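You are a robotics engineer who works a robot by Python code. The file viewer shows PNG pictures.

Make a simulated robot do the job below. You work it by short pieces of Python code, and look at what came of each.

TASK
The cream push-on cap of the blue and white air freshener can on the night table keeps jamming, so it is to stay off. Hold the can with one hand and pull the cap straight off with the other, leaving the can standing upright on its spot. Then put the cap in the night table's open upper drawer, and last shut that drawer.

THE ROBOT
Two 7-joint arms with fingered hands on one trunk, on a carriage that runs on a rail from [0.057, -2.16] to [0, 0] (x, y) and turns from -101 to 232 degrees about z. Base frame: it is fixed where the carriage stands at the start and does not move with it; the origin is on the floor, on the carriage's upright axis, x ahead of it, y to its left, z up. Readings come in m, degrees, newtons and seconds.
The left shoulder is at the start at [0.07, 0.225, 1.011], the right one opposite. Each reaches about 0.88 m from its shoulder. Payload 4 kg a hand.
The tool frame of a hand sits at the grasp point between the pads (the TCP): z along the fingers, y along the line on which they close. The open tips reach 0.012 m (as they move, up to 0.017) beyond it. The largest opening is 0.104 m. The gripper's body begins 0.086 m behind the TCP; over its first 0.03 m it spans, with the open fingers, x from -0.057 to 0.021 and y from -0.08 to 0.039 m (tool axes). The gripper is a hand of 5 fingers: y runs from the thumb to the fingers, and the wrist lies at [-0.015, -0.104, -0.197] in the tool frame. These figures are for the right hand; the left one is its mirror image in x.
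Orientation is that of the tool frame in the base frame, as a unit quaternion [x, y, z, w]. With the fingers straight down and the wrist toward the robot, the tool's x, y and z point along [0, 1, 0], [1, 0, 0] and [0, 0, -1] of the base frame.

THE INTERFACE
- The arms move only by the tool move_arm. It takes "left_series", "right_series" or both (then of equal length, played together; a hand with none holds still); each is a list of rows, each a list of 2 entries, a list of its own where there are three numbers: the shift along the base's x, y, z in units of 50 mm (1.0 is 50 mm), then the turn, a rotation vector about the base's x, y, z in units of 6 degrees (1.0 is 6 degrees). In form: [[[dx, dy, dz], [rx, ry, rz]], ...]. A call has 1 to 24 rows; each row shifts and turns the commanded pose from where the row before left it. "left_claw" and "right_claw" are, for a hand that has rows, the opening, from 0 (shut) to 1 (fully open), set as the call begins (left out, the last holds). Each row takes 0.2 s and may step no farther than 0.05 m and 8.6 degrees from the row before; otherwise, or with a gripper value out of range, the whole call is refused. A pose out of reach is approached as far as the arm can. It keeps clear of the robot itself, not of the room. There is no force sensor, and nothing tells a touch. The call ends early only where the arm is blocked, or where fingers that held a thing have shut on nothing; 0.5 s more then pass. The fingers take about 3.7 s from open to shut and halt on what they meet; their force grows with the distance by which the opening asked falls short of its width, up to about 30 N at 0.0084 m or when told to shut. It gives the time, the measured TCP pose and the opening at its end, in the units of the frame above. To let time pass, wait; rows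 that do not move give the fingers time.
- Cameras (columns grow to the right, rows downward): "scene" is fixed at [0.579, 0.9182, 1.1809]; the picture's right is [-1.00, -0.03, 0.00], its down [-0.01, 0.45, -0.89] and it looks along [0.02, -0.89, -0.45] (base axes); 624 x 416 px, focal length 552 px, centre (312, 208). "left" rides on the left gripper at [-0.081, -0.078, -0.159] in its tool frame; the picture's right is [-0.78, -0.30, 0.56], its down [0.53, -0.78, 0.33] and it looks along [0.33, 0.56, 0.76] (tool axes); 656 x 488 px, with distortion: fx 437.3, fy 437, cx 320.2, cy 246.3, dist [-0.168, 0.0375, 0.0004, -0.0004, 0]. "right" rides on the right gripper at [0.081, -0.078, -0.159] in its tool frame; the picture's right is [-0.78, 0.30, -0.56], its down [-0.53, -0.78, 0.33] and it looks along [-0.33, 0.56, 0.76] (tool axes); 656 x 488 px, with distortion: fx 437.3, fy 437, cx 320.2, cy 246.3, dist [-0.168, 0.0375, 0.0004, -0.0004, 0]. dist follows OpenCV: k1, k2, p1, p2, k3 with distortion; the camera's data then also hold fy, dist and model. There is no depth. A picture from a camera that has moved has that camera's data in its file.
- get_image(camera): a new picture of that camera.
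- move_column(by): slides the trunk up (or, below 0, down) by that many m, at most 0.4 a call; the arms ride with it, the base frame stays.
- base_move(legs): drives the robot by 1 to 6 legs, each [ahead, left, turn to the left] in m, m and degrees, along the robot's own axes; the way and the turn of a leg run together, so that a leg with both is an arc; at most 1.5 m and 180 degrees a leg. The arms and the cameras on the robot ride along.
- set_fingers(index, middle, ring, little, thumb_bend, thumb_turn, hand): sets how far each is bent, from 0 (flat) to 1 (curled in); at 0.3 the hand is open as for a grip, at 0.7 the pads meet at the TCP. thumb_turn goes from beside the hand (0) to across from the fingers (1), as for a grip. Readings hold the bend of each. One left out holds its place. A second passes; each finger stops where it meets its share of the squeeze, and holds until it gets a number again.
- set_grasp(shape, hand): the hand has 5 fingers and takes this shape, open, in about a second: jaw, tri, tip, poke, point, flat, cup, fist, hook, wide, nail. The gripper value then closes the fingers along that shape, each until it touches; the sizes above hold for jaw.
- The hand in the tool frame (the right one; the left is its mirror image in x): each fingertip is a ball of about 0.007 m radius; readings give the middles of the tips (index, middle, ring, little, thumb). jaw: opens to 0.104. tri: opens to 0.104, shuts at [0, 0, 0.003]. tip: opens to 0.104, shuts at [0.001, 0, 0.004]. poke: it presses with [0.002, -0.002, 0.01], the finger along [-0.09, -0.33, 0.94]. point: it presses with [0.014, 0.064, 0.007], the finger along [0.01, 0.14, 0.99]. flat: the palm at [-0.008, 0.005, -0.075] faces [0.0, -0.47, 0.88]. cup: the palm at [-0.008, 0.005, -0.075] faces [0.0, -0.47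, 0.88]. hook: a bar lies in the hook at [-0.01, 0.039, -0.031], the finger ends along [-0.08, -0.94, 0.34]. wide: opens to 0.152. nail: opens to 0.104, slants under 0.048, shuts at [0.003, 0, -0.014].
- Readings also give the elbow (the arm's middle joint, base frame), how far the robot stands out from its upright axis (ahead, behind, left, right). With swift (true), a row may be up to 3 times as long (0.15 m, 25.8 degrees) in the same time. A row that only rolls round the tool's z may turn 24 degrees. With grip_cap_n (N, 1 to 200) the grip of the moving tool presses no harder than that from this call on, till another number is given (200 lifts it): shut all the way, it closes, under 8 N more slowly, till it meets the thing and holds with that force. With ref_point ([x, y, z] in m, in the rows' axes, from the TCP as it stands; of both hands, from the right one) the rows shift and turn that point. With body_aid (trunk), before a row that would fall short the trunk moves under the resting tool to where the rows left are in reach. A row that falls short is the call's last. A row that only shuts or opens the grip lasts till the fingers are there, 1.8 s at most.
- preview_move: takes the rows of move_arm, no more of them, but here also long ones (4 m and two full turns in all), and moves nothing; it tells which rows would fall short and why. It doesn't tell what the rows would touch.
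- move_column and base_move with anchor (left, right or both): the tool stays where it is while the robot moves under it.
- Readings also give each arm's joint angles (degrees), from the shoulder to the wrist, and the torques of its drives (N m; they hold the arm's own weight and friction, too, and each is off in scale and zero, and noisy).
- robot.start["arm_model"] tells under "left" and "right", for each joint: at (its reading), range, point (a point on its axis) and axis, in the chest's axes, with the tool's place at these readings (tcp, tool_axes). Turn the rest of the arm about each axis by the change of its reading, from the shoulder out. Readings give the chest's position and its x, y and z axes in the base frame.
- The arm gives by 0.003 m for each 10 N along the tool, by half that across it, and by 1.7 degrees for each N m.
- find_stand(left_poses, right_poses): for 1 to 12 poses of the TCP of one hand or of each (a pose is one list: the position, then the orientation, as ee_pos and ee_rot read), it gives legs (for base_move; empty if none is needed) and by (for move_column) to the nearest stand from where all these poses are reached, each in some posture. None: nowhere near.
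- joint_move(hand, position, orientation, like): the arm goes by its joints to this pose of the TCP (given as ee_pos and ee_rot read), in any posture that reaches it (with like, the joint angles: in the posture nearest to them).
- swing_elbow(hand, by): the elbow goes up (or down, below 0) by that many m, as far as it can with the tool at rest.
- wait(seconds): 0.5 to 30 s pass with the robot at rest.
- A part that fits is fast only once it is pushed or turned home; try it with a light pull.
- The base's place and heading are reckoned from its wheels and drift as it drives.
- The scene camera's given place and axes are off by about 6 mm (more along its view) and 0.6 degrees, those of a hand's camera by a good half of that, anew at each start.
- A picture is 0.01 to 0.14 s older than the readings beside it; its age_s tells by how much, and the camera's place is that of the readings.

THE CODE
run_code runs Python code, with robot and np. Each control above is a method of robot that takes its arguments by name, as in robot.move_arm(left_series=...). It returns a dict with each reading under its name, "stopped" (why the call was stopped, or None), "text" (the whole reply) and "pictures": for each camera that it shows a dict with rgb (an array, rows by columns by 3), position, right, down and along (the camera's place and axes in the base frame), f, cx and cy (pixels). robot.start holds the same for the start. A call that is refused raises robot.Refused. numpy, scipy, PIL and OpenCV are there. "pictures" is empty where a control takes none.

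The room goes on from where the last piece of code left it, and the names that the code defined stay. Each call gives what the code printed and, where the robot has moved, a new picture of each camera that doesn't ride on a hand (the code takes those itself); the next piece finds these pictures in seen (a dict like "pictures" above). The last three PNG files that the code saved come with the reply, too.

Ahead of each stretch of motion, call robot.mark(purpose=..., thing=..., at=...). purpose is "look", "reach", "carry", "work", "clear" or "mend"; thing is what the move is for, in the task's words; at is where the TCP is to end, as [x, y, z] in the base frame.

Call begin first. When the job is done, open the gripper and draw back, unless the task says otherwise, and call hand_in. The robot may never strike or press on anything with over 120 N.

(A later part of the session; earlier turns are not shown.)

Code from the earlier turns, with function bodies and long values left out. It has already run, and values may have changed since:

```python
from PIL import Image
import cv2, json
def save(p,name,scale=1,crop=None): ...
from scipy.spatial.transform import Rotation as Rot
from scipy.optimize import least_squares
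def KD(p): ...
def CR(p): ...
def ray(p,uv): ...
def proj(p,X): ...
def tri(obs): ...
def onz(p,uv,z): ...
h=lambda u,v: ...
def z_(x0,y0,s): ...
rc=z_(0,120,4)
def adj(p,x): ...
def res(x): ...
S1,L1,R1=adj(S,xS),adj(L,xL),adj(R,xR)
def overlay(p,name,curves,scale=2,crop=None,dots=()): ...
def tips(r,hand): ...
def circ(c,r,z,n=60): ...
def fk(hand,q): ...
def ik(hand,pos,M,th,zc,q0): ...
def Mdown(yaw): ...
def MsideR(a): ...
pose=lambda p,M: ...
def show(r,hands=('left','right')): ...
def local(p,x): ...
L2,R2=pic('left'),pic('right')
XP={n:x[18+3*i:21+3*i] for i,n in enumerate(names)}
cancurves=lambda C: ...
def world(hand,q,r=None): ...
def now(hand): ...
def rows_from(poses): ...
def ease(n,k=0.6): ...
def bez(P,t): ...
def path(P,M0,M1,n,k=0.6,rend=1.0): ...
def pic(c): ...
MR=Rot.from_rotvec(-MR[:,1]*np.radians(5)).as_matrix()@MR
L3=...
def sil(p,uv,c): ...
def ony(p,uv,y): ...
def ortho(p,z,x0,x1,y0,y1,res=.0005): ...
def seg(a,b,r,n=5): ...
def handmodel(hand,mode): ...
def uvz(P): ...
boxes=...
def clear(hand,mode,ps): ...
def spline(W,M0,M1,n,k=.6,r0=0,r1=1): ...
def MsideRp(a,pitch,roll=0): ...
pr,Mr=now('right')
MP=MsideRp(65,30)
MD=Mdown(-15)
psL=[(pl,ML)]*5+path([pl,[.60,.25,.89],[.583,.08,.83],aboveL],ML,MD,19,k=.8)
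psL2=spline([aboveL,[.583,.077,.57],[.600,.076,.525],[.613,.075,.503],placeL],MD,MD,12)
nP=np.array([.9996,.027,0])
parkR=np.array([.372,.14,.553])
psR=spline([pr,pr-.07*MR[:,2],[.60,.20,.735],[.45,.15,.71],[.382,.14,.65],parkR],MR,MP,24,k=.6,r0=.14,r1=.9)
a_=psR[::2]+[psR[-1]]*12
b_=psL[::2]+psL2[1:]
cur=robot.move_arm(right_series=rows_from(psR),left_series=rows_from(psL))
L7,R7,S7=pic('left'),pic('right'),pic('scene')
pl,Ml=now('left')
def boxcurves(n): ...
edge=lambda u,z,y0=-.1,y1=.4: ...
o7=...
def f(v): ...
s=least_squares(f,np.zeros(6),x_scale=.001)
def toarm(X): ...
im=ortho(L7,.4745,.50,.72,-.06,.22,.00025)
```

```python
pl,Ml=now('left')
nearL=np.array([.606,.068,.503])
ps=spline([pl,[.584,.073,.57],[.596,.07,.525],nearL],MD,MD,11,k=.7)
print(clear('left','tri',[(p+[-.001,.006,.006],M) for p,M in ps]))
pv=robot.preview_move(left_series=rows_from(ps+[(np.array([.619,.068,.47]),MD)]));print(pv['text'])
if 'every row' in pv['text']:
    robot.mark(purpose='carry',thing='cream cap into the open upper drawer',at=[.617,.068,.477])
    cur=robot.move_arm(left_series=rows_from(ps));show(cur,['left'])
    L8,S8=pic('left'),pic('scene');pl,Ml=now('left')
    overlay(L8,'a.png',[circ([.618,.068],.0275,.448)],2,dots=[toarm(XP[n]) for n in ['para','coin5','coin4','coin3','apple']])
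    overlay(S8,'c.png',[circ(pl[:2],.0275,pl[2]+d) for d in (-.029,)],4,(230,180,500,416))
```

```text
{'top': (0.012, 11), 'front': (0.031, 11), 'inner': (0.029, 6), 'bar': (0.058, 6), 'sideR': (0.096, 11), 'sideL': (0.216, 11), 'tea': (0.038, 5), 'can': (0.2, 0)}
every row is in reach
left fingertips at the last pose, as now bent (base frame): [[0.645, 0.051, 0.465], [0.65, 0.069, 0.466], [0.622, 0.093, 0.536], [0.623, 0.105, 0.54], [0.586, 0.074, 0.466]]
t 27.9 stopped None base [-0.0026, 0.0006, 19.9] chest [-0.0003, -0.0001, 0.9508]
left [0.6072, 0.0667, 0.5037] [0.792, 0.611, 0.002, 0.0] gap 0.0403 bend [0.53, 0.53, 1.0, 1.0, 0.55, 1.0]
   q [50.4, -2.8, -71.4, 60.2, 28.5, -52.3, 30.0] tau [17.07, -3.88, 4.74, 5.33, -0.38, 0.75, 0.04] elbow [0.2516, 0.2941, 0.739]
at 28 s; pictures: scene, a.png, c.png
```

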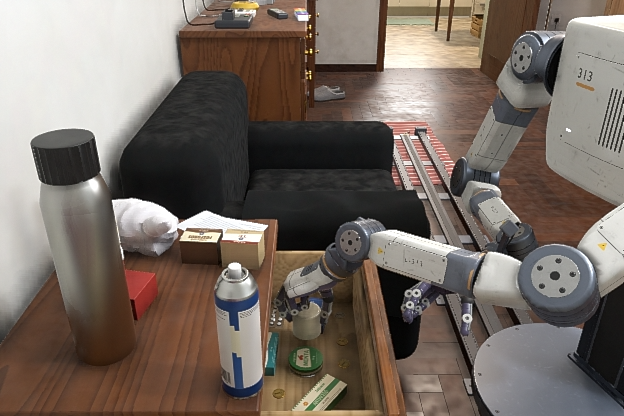

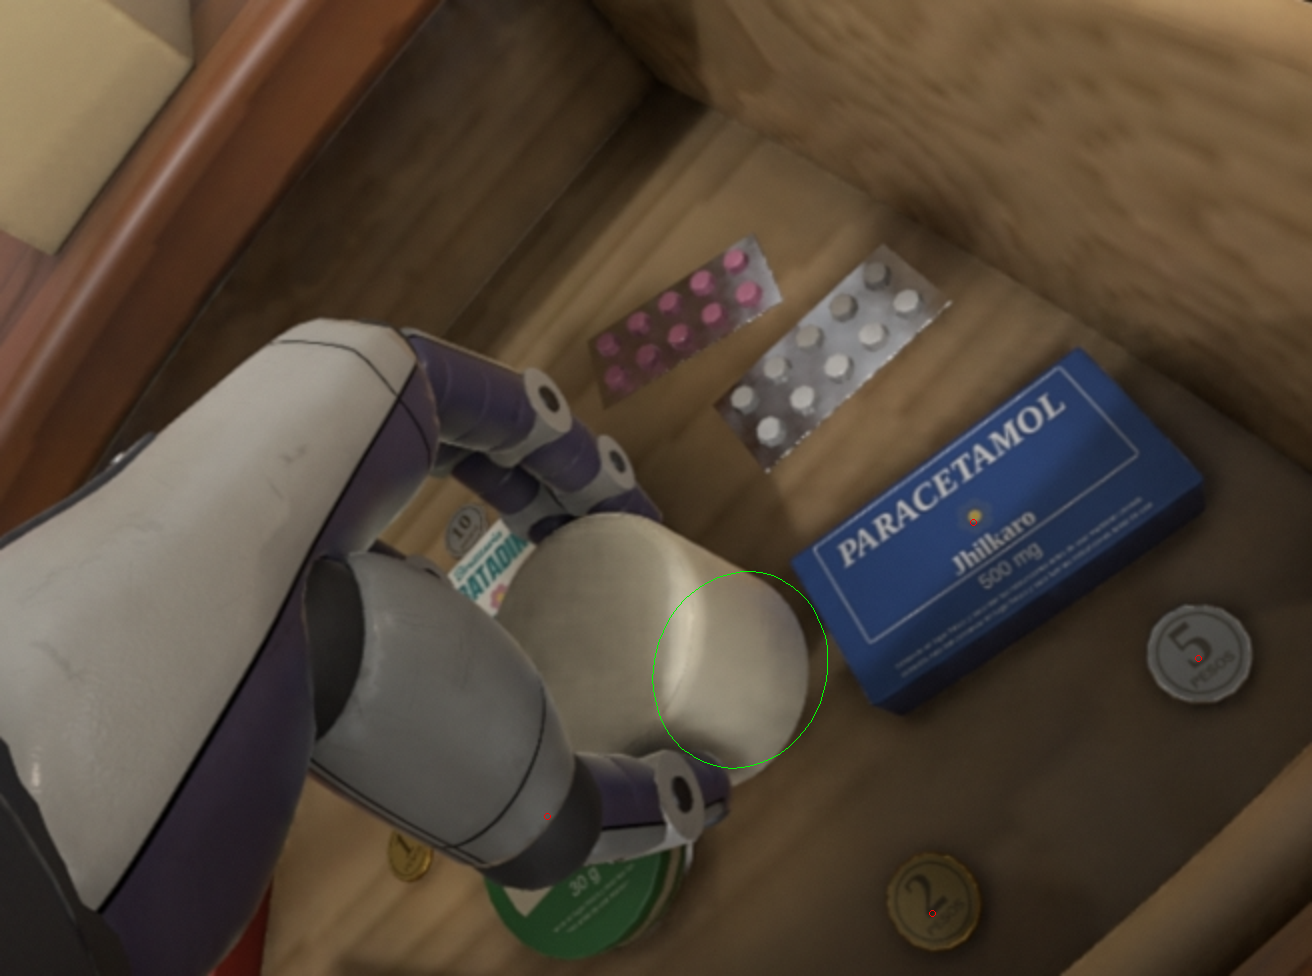

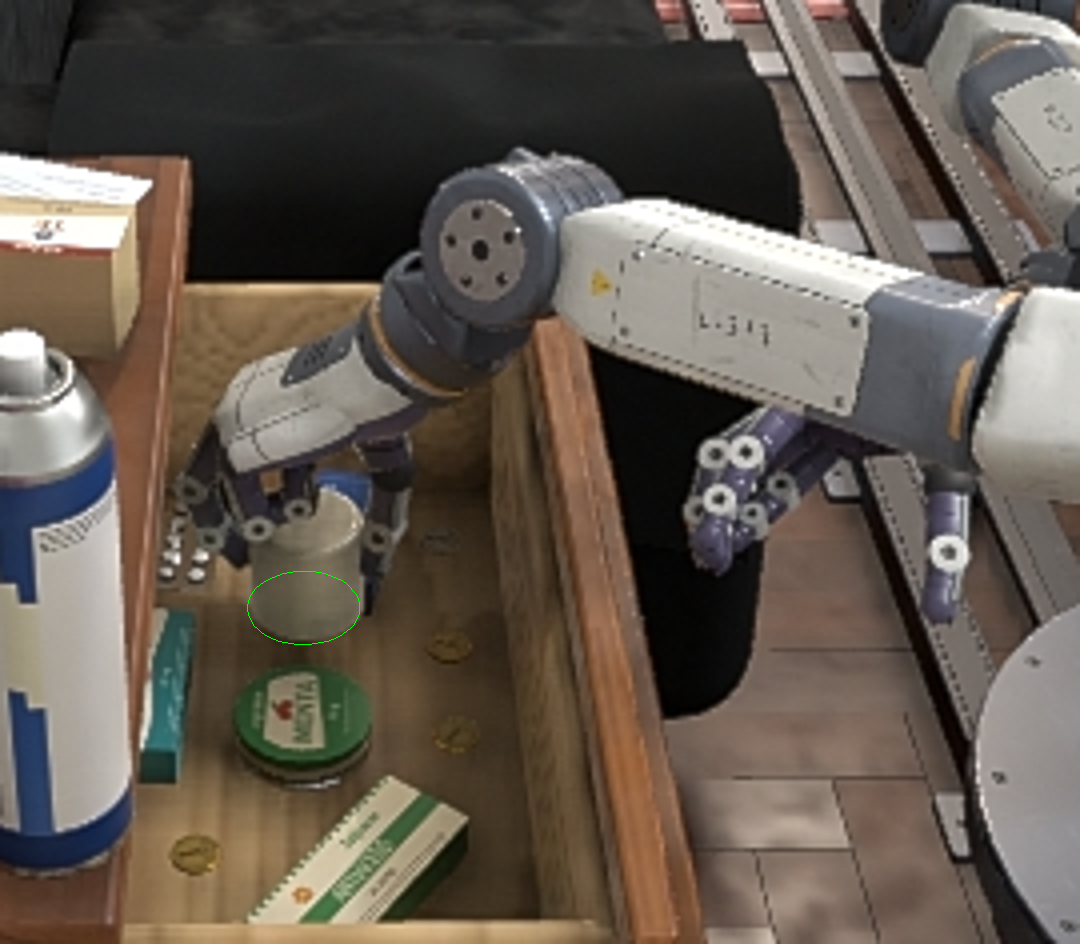

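```python
for n,a,b in [('coin5',o7['coin5'],h(1199,653)),('coin4',o7['coin4'],h(934,901)),('para',o7['para'],h(975,516)),('pill',h(912,520),h(769,431)),('pill2',h(1004,438),h(907,301)),('paracorner',h(942,614),h(793,565)),('paracorner2',h(998,695),h(873,706)),('parabottom',h(1008,702),h(899,716))]:
    print(n,tri([(L7,a),(L8,b)]))
print('menta c',onz(L7,h(795,790),.468),'lora corner',onz(L7,h(829,599),.470),onz(L7,h(772,527),.470))
print(world('left',cur['left_joint angles'])[0])
print('tea bottom',tri([(L7,h(655,345)),(L8,h(194,62))]))
```

```text
coin5 (array([ 0.5298, -0.0104,  0.5148]), [array([-1. , -0.8]), array([2.2, 1.8])])
coin4 (array([0.5393, 0.0675, 0.4335]), [array([-0.8, -0.9]), array([1.3, 1.6])])
para (array([ 0.5884, -0.004 ,  0.4767]), [array([ 0.6, -0.6]), array([-1. ,  1.1])])
pill (array([0.6642, 0.0162, 0.4501]), [array([ 0.5, -0.7]), array([-0.7,  1.1])])
pill2 (array([ 0.6586, -0.0382,  0.4531]), [array([ 0.5, -0.3]), array([-0.8,  0.6])])
paracorner (array([0.6156, 0.0349, 0.4696]), [array([ 0.5, -1.3]), array([-0.7,  2.2])])
paracorner2 (array([0.5758, 0.0418, 0.4687]), [array([-0. , -0.5]), array([0.1, 0.9])])
parabottom (array([0.5758, 0.042 , 0.4496]), [array([-0.1, -0.6]), array([0.2, 1.1])])
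menta c [0.6033 0.132  0.468 ] lora corner [0.6557 0.067  0.47  ] [0.7028 0.0646 0.47  ]
[0.6066 0.0684 0.504 ]
tea bottom (array([0.6879, 0.0325, 0.6229]), [array([ 0.8, -1.2]), array([-1.3,  2.2])])
at 28 s; pictures: none, as the robot has not moved
```

```python
d=np.array([-.002,.001,-.0275])
cur=robot.move_arm(left_series=[[list(d*w/.05),[0,0,0]] for w in (.25,.3,.22,.14,.09)]);show(cur,['left'])
L9,S9=pic('left'),pic('scene');pl,Ml=now('left')
overlay(L9,'a.png',[circ(pl[:2],.0275,pl[2]-.029)],2,dots=[toarm(XP[n]) for n in ['para','coin5','coin4','coin3','apple']])
overlay(S9,'c.png',[],5,(230,200,430,416))
for t in [(.604,.476),(.602,.5),(.600,.513),(.59,.53),(.584,.56)]:
    print(t,clear('left','tri',[(np.array([t[0],.068,t[1]])+[-.001,.006,.008],MD)])['top'])
```

```text
t 29.4 stopped None base [-0.0026, 0.0006, 19.9] chest [-0.0002, -0.0001, 0.9508]
left [0.6062, 0.0682, 0.474] [0.791, 0.611, 0.002, 0.0] gap 0.0403 bend [0.53, 0.53, 1.0, 1.0, 0.55, 1.0]
   q [53.8, -2.8, -82.1, 55.8, 33.1, -45.4, 36.0] tau [17.95, -4.22, 5.15, 5.2, -0.38, 0.55, 0.0] elbow [0.2596, 0.2948, 0.7525]
(0.604, 0.476) (0.029, 0)
(0.602, 0.5) (0.016, 0)
(0.6, 0.513) (0.016, 0)
(0.59, 0.53) (0.025, 0)
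(0.584, 0.56) (0.019, 0)
at 29 s; pictures: scene, a.png, c.png
```

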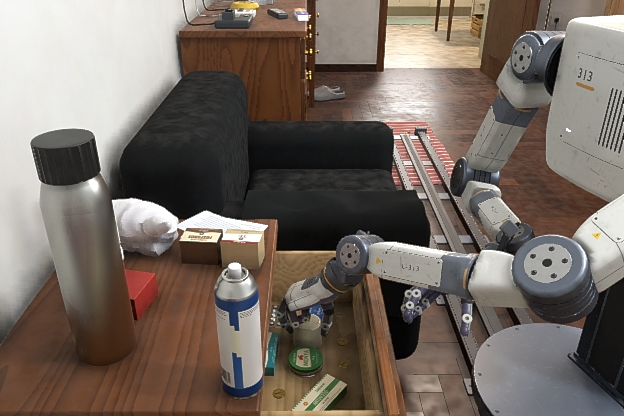

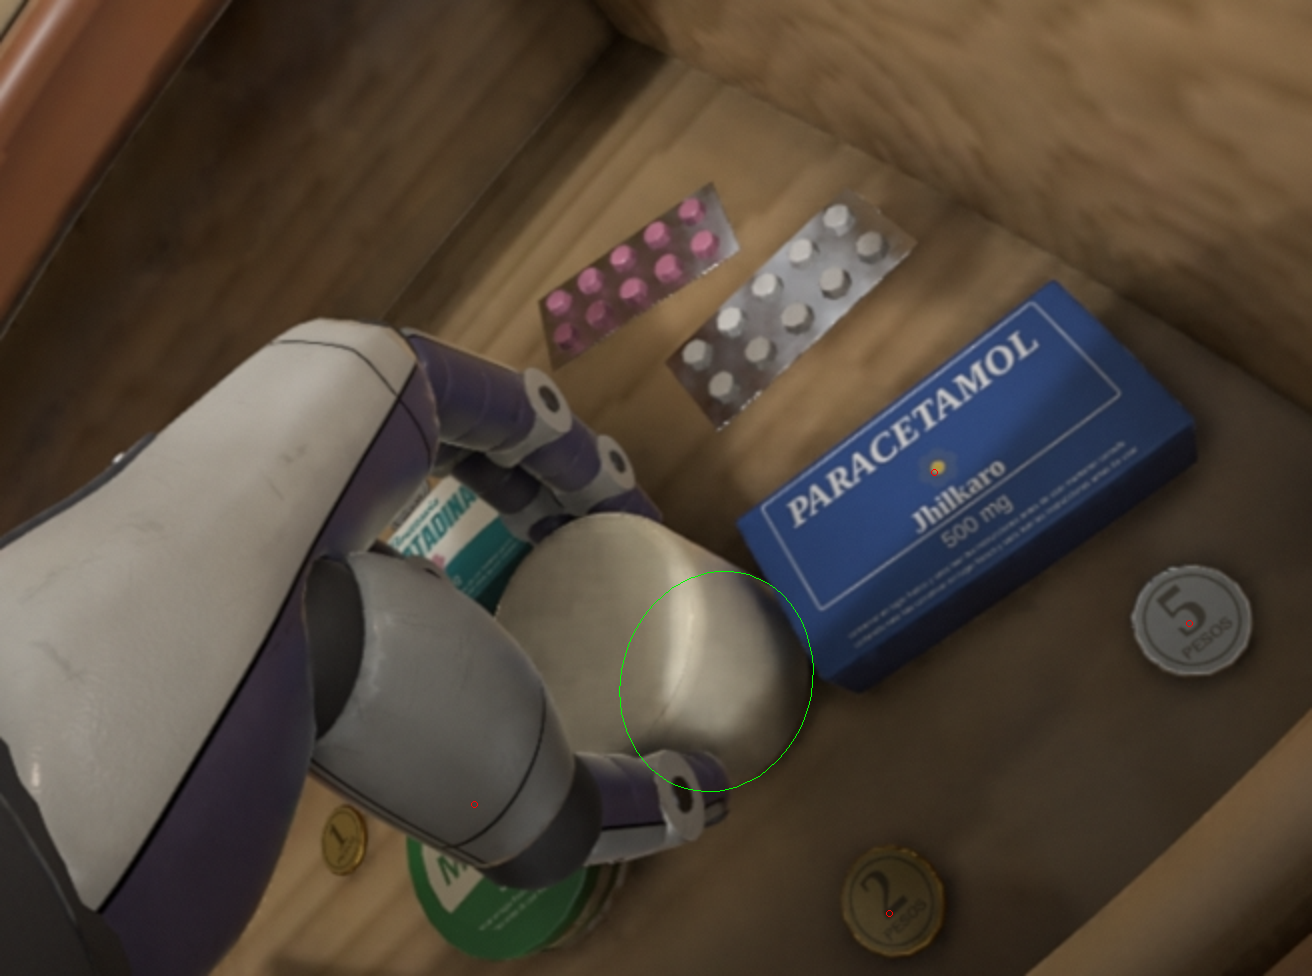

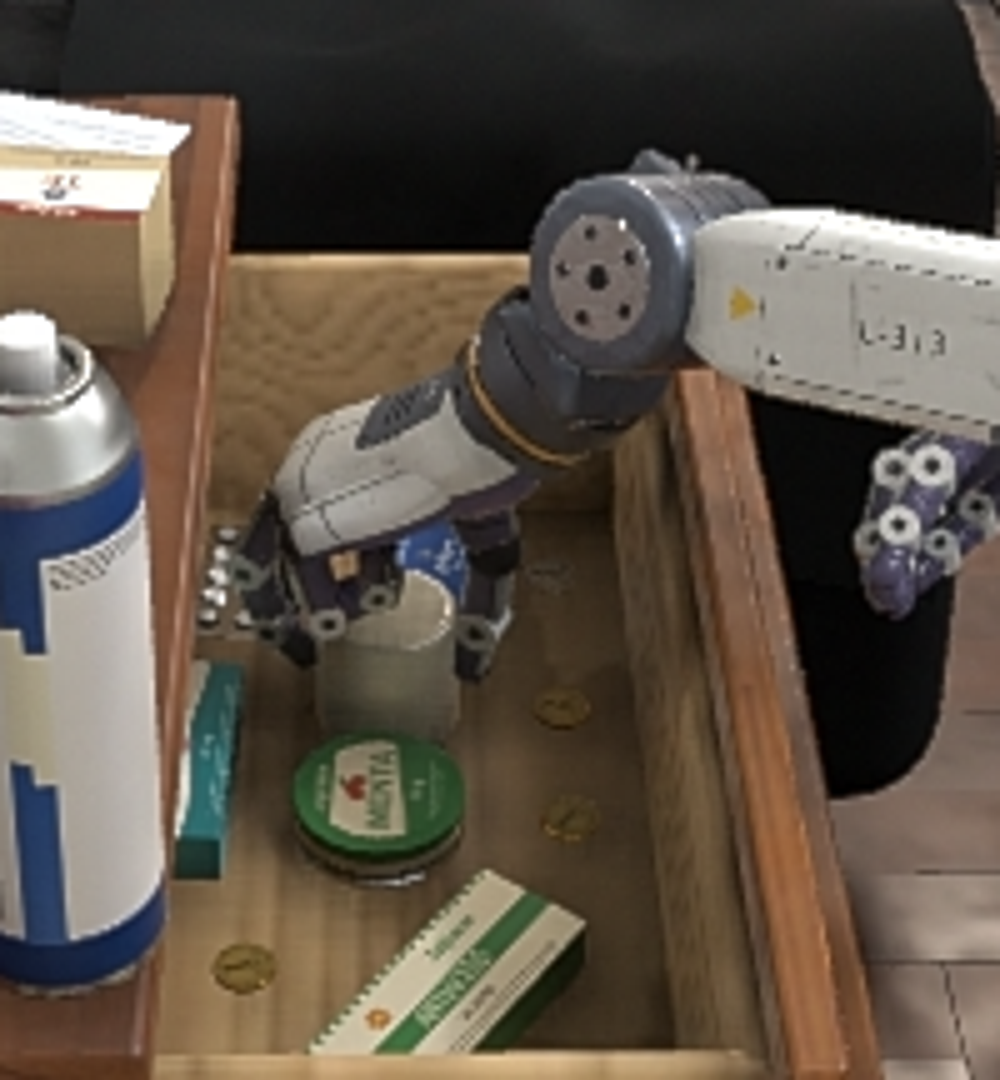

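```python
for n,a,b,c in [('coin5',o7['coin5'],h(1199,653),h(1191,619)),('coin4',o7['coin4'],h(934,901),h(893,899)),('para',o7['para'],h(975,516),h(938,467)),('pill',h(912,520),h(769,431),h(721,385)),('paracorner2',h(998,695),h(873,706),h(829,681)),('parabottom',h(1008,702),h(899,716),h(860,693))]:
    print(n,tri([(L8,b),(L9,c)])[0],tri([(L7,a),(L8,b),(L9,c)])[0])
print('coin',tri([(L8,h(410,855)),(L9,h(345,839)),(L2,h(1143,422))]))
print(world('left',cur['left_joint angles'])[0])
```

```text
coin5 [ 0.5403 -0.0184  0.444 ] [ 0.5354 -0.0146  0.4738]
coin4 [0.5389 0.0644 0.4449] [0.5395 0.067  0.4359]
para [ 0.5942 -0.0055  0.4631] [ 0.5898 -0.0045  0.4724]
pill [0.6639 0.0152 0.4508] [0.6642 0.0158 0.4503]
paracorner2 [0.5845 0.0457 0.4446] [0.5774 0.0423 0.463 ]
parabottom [0.5819 0.0444 0.4318] [0.577  0.0422 0.4454]
coin (array([0.6547, 0.2051, 0.442 ]), [array([ 0.7, -0.9]), array([0.3, 3.2]), array([-0.4, -1.1])])
[0.6046 0.0687 0.4752]
at 29 s; pictures: none, as the robot has not moved
```

```python
cur=robot.move_arm(left_series=[[[-.02,0,-.0025/.05],[0,0,0]]]);show(cur,['left'])
pl,Ml=now('left');pr,Mr=now('right')
restL=np.array([.52,.17,.79])
psL=[(pl,MD)]*5+spline([pl,pl+[-.001,0,.022],[.600,.068,.511],[.588,.069,.535],[.582,.072,.58],[.578,.085,.67],restL],MD,MD,18,k=.8)
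nearR=np.array([.41,.141,.551])
psR=[(pr,MP)]*11+path([pr,nearR],MP,MP,12,k=.8)
print(clear('left','tri',[(p+[-.001,.006,.008],M) for p,M in psL]))
pv=robot.preview_move(left_series=rows_from(psL),right_series=rows_from(psR));print(pv['text'])
if 'every row' in pv['text'] and not cur['stopped']:
    robot.mark(purpose='clear',thing='cream cap in the drawer',at=[float(v) for v in restL])
    cur=robot.move_arm(left_series=rows_from(psL),right_series=rows_from(psR),left_claw=.64,right_claw=0.15);show(cur)
L10,R10,S10=pic('left'),pic('right'),pic('scene')
overlay(L10,'a.png',[],2)
overlay(R10,'b.png',[edge(.464,.567,.1,.37),edge(.464,.545,.1,.37)],2)
overlay(S10,'c.png',[],4,(200,180,500,416))
def vline(obs):
    A=[];b=[]
    for p,uv in obs:
        o,d=ray(p,uv);n=np.array([-d[1],d[0]]);n/=np.linalg.norm(n);A.append(n);b.append(n@o[:2])
    X=np.linalg.lstsq(np.array(A),np.array(b),rcond=None)[0];return X,X[0]+.027*X[1],np.array(A)@X-b
l2=z_(370,200,5);r2=z_(30,100,5)
print('carcass L',vline([(L2,l2(190,235)),(L2,l2(540,525)),(R2,r2(675,150)),(R2,r2(550,390)),(R7,h(100,305)),(R7,h(150,357))]))
print('top corner L',vline([(L2,l2(130,222)),(R2,r2(670,115)),(R7,h(58,283))]))
print('carcass R',vline([(L7,h(1006,95)),(L7,h(1070,272)),(R1,rc(1090,677)),(R1,rc(957,750))]))
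```

```text
t 30.1 stopped None base [-0.0026, 0.0006, 19.9] chest [0.0017, -0.0008, 0.9502]
left [0.6039, 0.0683, 0.4715] [0.791, 0.611, 0.003, 0.0] gap 0.0403 bend [0.53, 0.53, 1.0, 1.0, 0.55, 1.0]
   q [54.6, -2.6, -84.2, 56.0, 33.8, -44.6, 37.7] tau [18.16, -3.2, 4.53, 4.5, -0.2, 0.41, -0.01] elbow [0.2627, 0.2975, 0.7547]
{'top': (0.015, 8), 'front': (0.012, 0), 'inner': (0.017, 5), 'bar': (0.042, 0), 'sideR': (0.076, 5), 'sideL': (0.209, 0), 'tea': (0.041, 12), 'can': (0.153, 23)}
every row is in reach
left fingertips at the last pose, as now bent (base frame): [[0.545, 0.154, 0.787], [0.551, 0.171, 0.787], [0.522, 0.195, 0.857], [0.523, 0.207, 0.861], [0.486, 0.178, 0.788]]
right fingertips at the last pose, as now bent (base frame): [[0.458, 0.128, 0.554], [0.455, 0.12, 0.54], [0.449, 0.109, 0.527], [0.44, 0.091, 0.523], [0.363, 0.168, 0.55]]
t 36.6 stopped None base [-0.0026, 0.0006, 19.9] chest [0.0018, -0.0008, 0.9501]
left [0.5202, 0.1699, 0.7914] [0.791, 0.611, 0.003, 0.0] gap 0.0679 bend [0.44, 0.44, 0.95, 0.96, 0.44, 0.99]
   q [76.0, 23.1, -66.5, 104.4, 57.0, -81.9, 39.6] tau [18.36, -0.21, 7.4, 2.08, -0.37, 0.48, -0.1] elbow [0.2414, 0.4525, 0.879]
right [0.4094, 0.1439, 0.5514] [0.731, 0.465, 0.421, -0.268] gap 0.0145 bend [0.64, 0.64, 0.64, 0.64, 0.64, 1.0]
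   q [6.7, 25.5, -66.8, 114.6, -47.1, -69.1, 147.1] tau [5.4, -0.34, 2.47, 6.08, -1.22, 0.09, -0.1] elbow [0.2293, -0.2933, 0.6372]
carcass L (array([0.6712, 0.4079]), np.float64(0.6822544410239622), array([ 0.0016,  0.0017, -0.0031, -0.0032,  0.0014,  0.0016]))
top corner L (array([0.6636, 0.4115]), np.float64(0.6747537054574758), array([ 0.001 , -0.0019,  0.0009]))
carcass R (array([ 0.8144, -0.1959]), np.float64(0.8091528087016507), array([ 0.0008,  0.0017, -0.0013, -0.0013]))
at 37 s; pictures: scene, a.png, b.png, c.png
```

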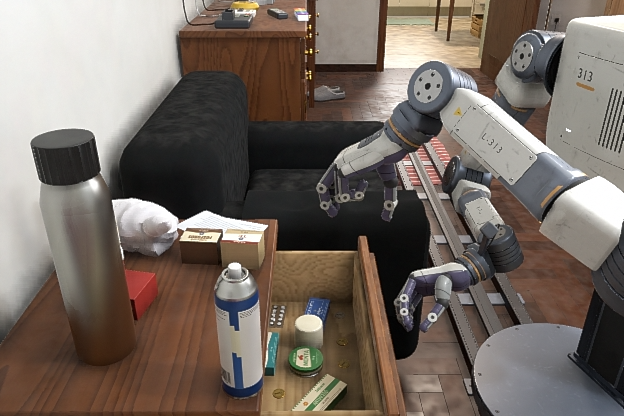

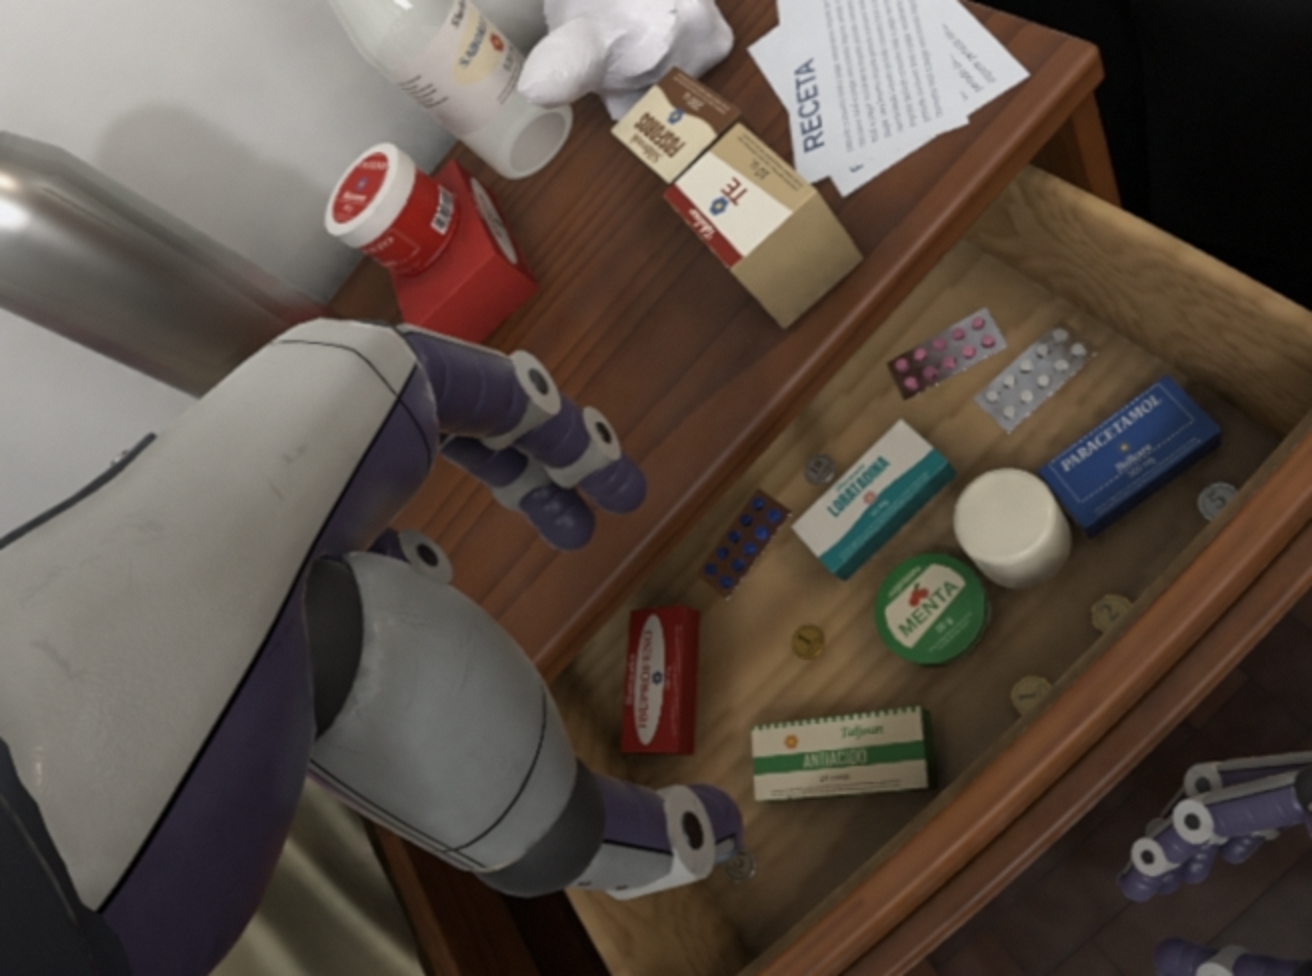

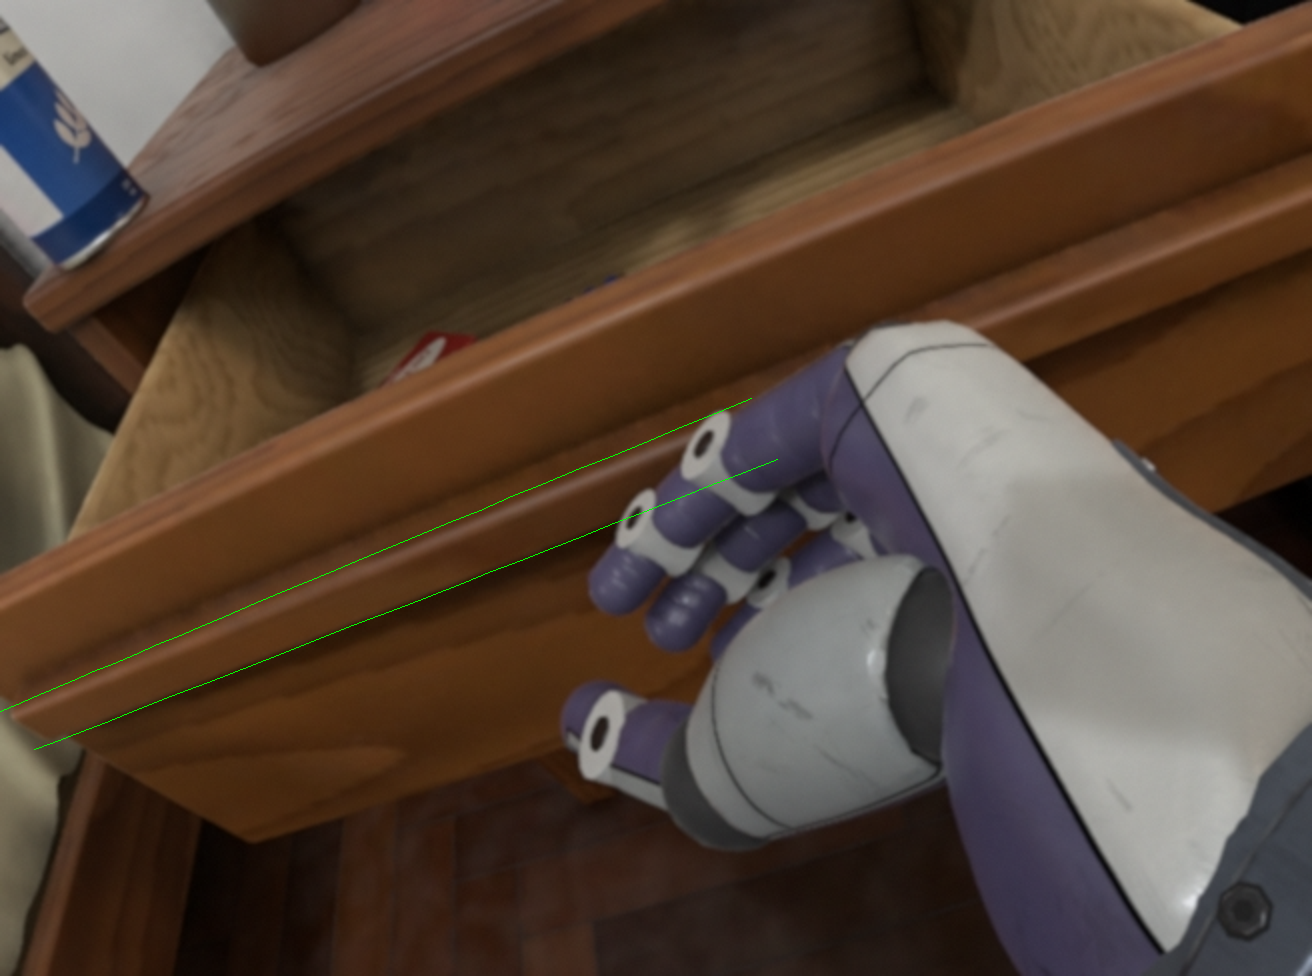

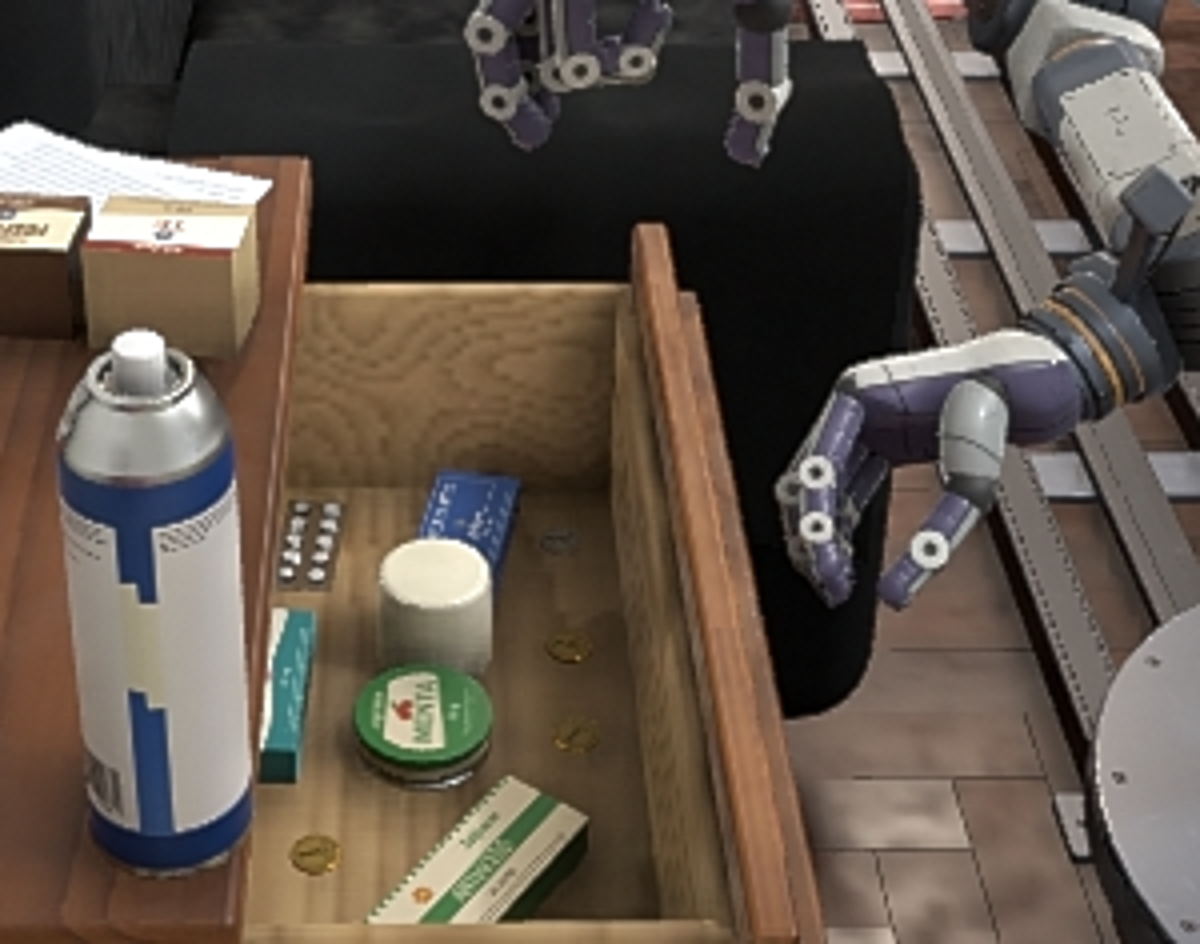

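```python
pr,Mr=now('right')
ps=path([pr,pr+nP*.192+[0,0,-.002]],MP,MP,22,k=.8)
pv=robot.preview_move(right_series=rows_from(ps+[(ps[-1][0]+nP*.04,MP)]));print(pv['text'])
if 'every row' in pv['text']:
    robot.mark(purpose='work',thing="shut the night table's upper drawer",at=[.62,.149,.549])
    cur=robot.move_arm(right_series=rows_from(ps));show(cur,['right'])
L11,R11,S11=pic('left'),pic('right'),pic('scene')
overlay(L11,'a.png',[],2)
overlay(R11,'b.png',[],2)
overlay(S11,'c.png',[],4,(200,180,500,416))
```

```text
every row is in reach
right fingertips at the last pose, as now bent (base frame): [[0.658, 0.149, 0.553], [0.654, 0.142, 0.538], [0.649, 0.132, 0.525], [0.644, 0.113, 0.518], [0.629, 0.159, 0.548]]
t 41.4 stopped None base [-0.0026, 0.0006, 19.9] chest [-0.0001, 0.0001, 0.9503]
right [0.5999, 0.1487, 0.5509] [0.732, 0.464, 0.422, -0.266] gap 0.0146 bend [0.64, 0.63, 0.64, 0.64, 0.64, 1.0]
   q [24.4, 26.3, -57.4, 94.1, -27.5, -50.7, 144.8] tau [12.02, 1.55, 5.88, 3.72, -1.14, -0.09, -0.06] elbow [0.3195, -0.2688, 0.6693]
at 41 s; pictures: scene, a.png, b.png, c.png
```

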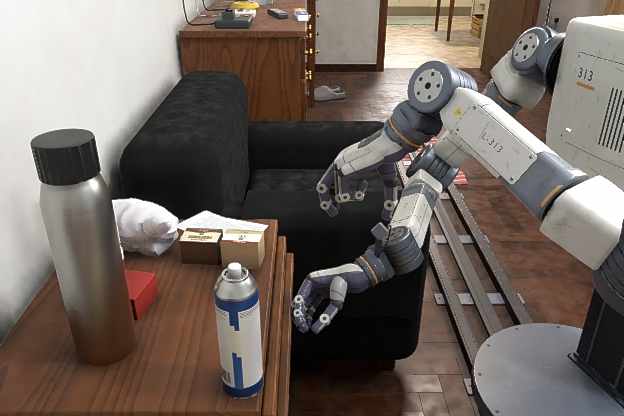

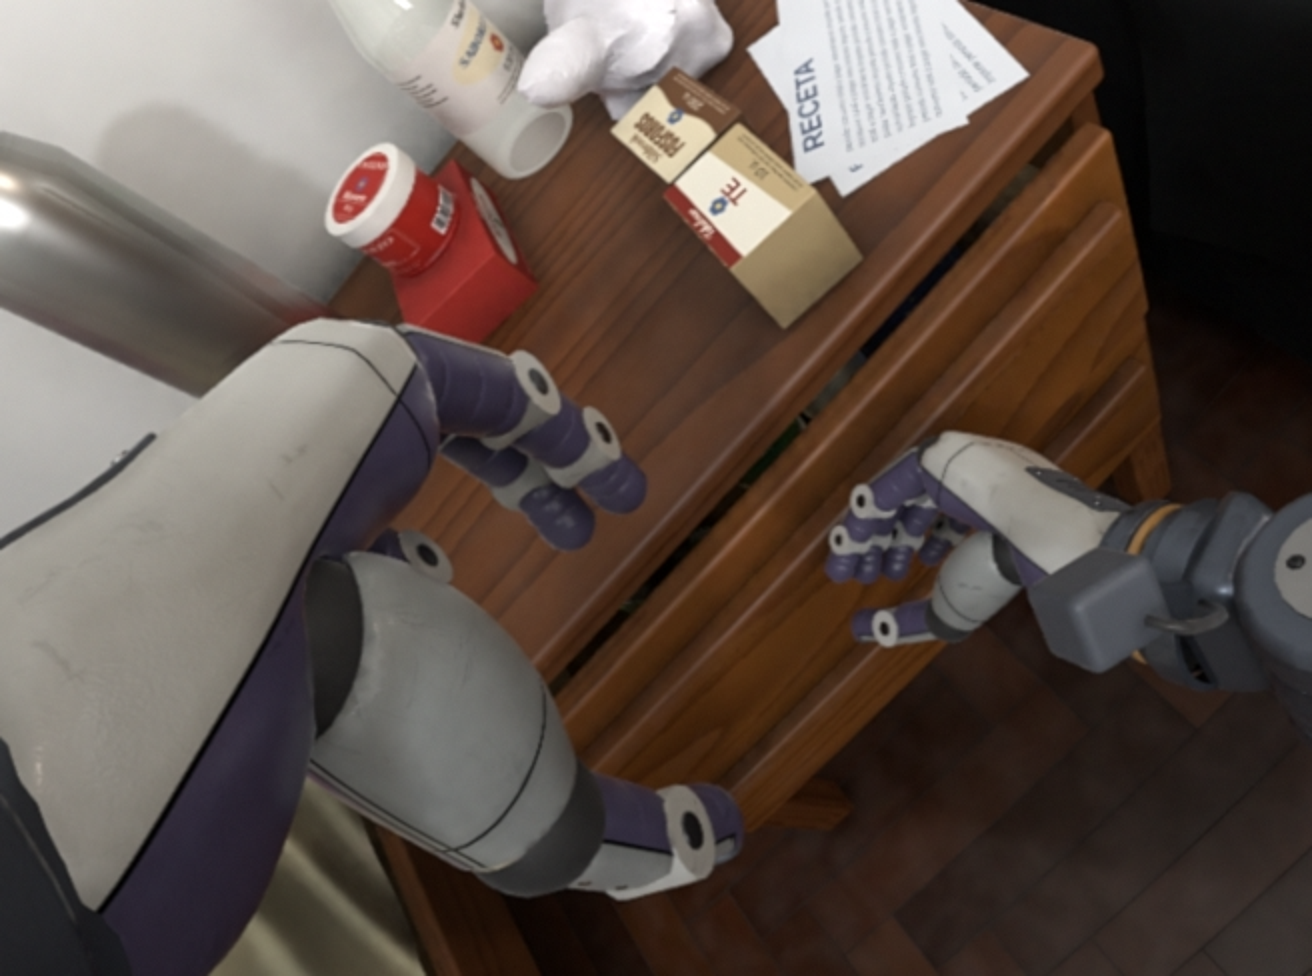

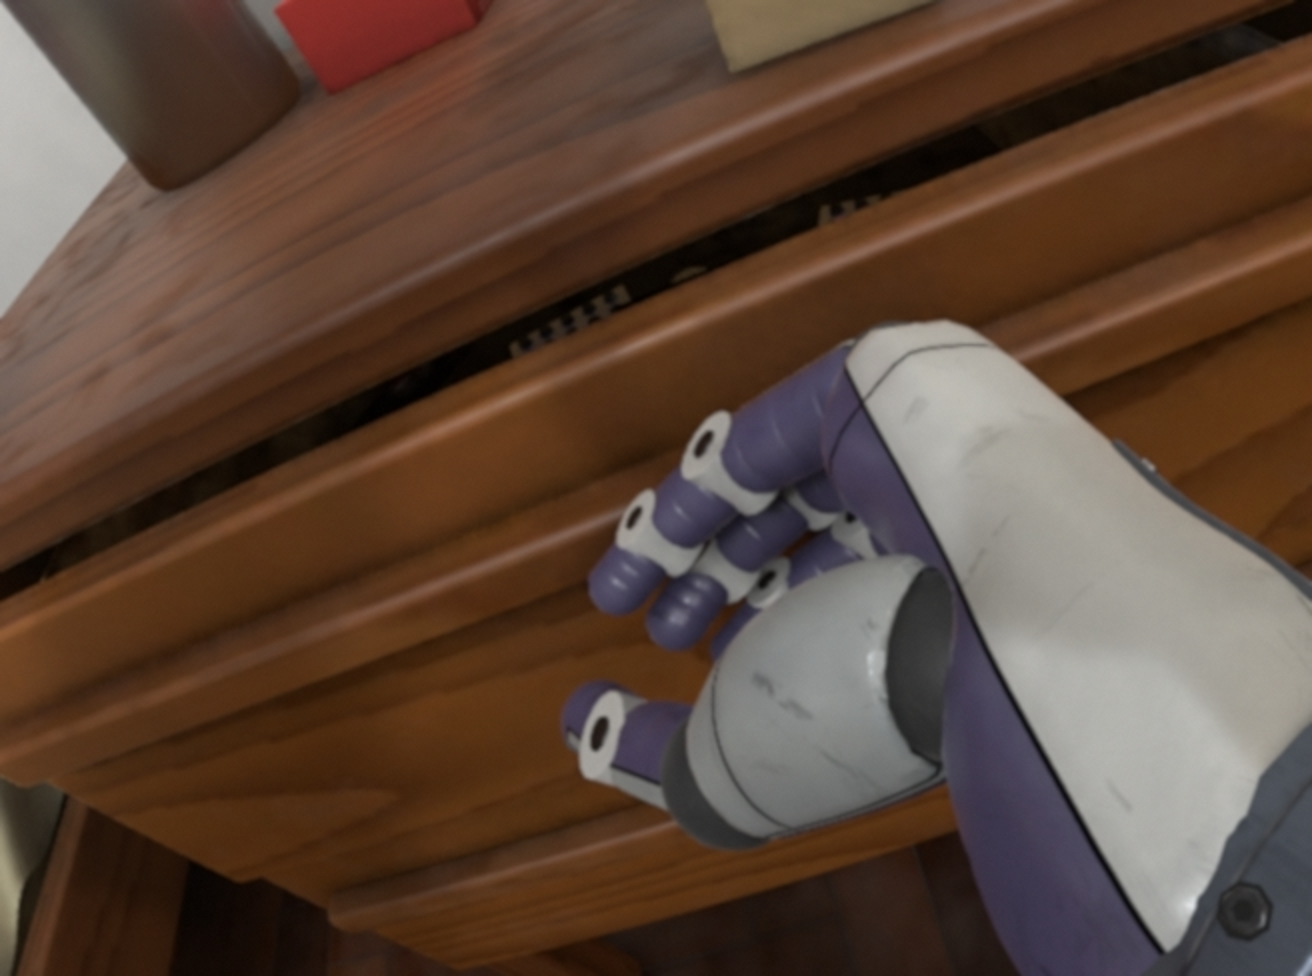

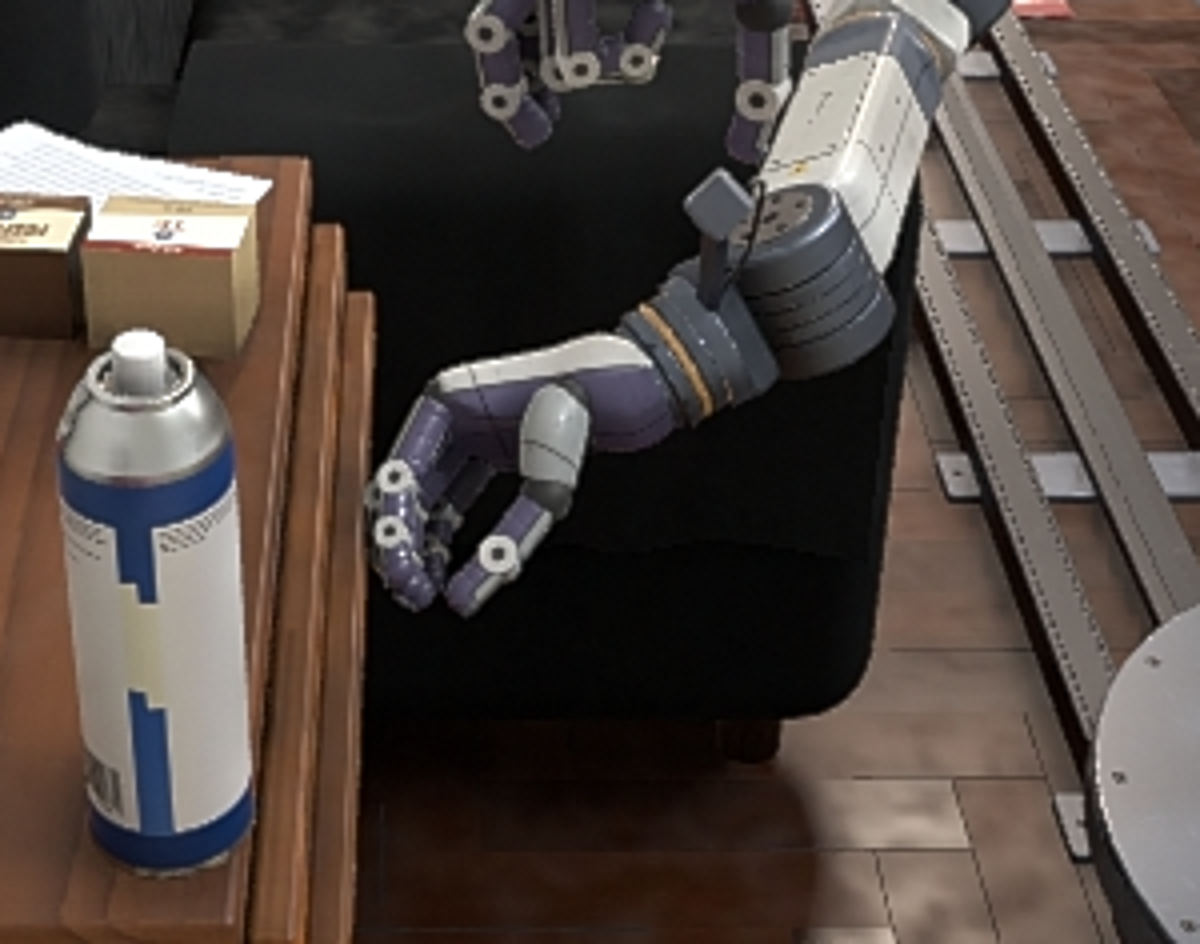

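```python
def onv(p,uv,v):
    o,d=ray(p,uv);f=lambda X:X[1]-.027*(X[0]-.6)
    t=(v-f(o))/(f(o+d)-f(o));return uvz((o+d*t)[None])[0]
for v in (-.072,-.08):
    print('bars R',onv(L11,h(1117,210),v),onv(L11,h(1146,367),v))
for v in (-.09,-.098):
    print('front R',[onv(L11,h(*a),v) for a in [(1111,135),(1147,308),(1143,318),(1160,418)]])
for v in (.385,.39):
    print('front L',[onv(R11,h(*a),v) for a in [(60,790),(240,881),(275,882),(465,969)]])
for v in (.367,.372):
    print('bar L',[onv(R11,h(*a),v) for a in [(24,785),(347,926)]])
s4=z_(200,180,4)
print('moved',onz(S11,s4(343,225),.602)-onz(S10,s4(663,224),.602))
def gam(p,g=.6):
    q=dict(p);q['rgb']=(255*(np.asarray(p['rgb'])/255.)**g);return q
overlay(gam(L11),'a.png',[],5,(470,10,620,260))
```

```text
bars R [ 0.6377 -0.072   0.5691] [ 0.6425 -0.072   0.3937]
bars R [ 0.6468 -0.08    0.5527] [ 0.6518 -0.08    0.3698]
front R [array([ 0.65  , -0.09  ,  0.5984]), array([ 0.6513, -0.09  ,  0.4348]), array([ 0.6566, -0.09  ,  0.4171]), array([ 0.6594, -0.09  ,  0.2558])]
front R [array([ 0.6588, -0.098 ,  0.5846]), array([ 0.6602, -0.098 ,  0.4147]), array([ 0.6657, -0.098 ,  0.3962]), array([ 0.6685, -0.098 ,  0.2285])]
front L [array([0.6529, 0.385 , 0.5217]), array([0.6543, 0.385 , 0.4246]), array([0.6616, 0.385 , 0.403 ]), array([0.6642, 0.385 , 0.2383])]
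front L [array([0.6557, 0.39  , 0.5186]), array([0.6571, 0.39  , 0.4198]), array([0.6646, 0.39  , 0.3978]), array([0.6672, 0.39  , 0.2302])]
bar L [array([0.6379, 0.367 , 0.5465]), array([0.6471, 0.367 , 0.3711])]
bar L [array([0.6407, 0.372 , 0.5436]), array([0.65 , 0.372, 0.365])]
moved [0.1682 0.0061 0.    ]
at 41 s; pictures: a.png
```

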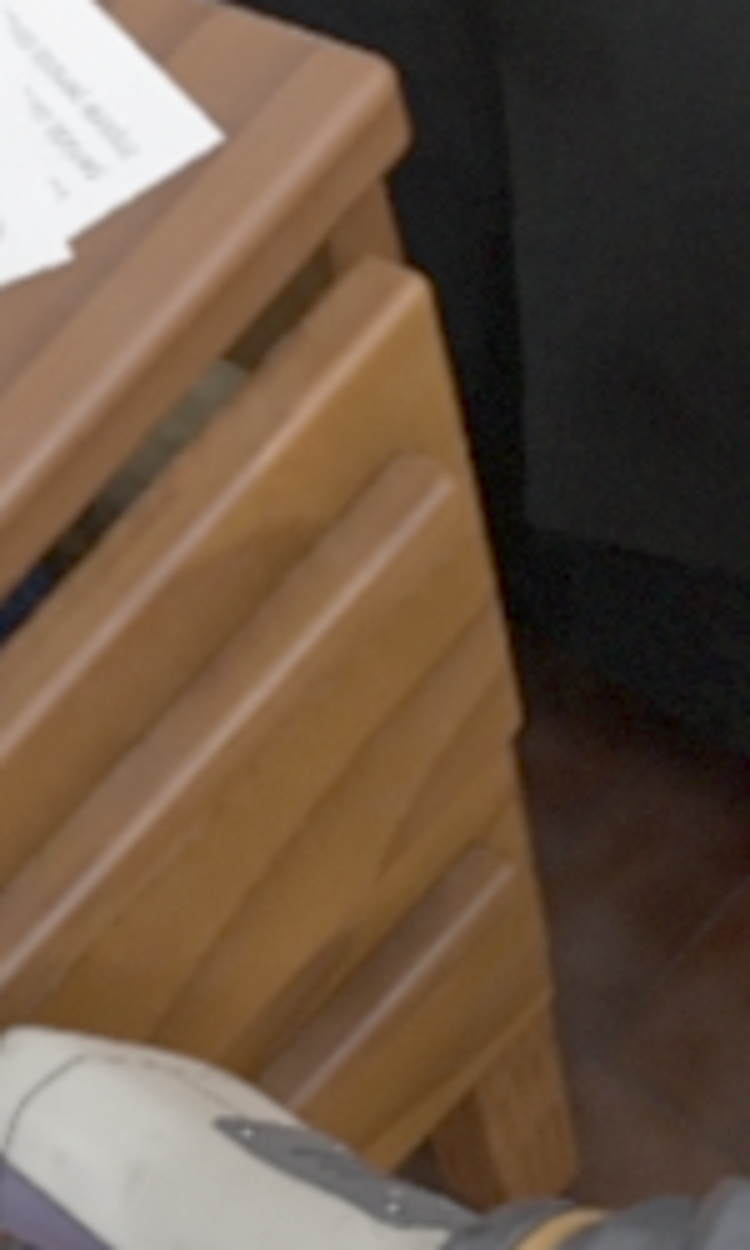

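```python
cur=robot.move_arm(right_series=[[list(nP*d/.05),[0,0,0]] for d in (.002,.0025,.002,.002,.0015)]);show(cur,['right'])
L12,R12,S12=pic('left'),pic('right'),pic('scene')
overlay(gam(L12),'a.png',[],5,(470,10,620,260))
overlay(gam(R12),'b.png',[],2)
overlay(S12,'c.png',[],4,(200,180,500,416))
```

```text
t 42.6 stopped None base [-0.0026, 0.0006, 19.9] chest [-0.0003, -0.0001, 0.9502]
right [0.6066, 0.1475, 0.5484] [0.733, 0.462, 0.422, -0.266] gap 0.0151 bend [0.64, 0.65, 0.64, 0.64, 0.64, 1.0]
   q [25.5, 26.3, -57.9, 92.8, -26.8, -50.3, 145.5] tau [14.73, 1.56, 7.79, 4.12, -1.94, 0.03, -0.12] elbow [0.3234, -0.2642, 0.6725]
at 43 s; pictures: scene, a.png, b.png, c.png
```

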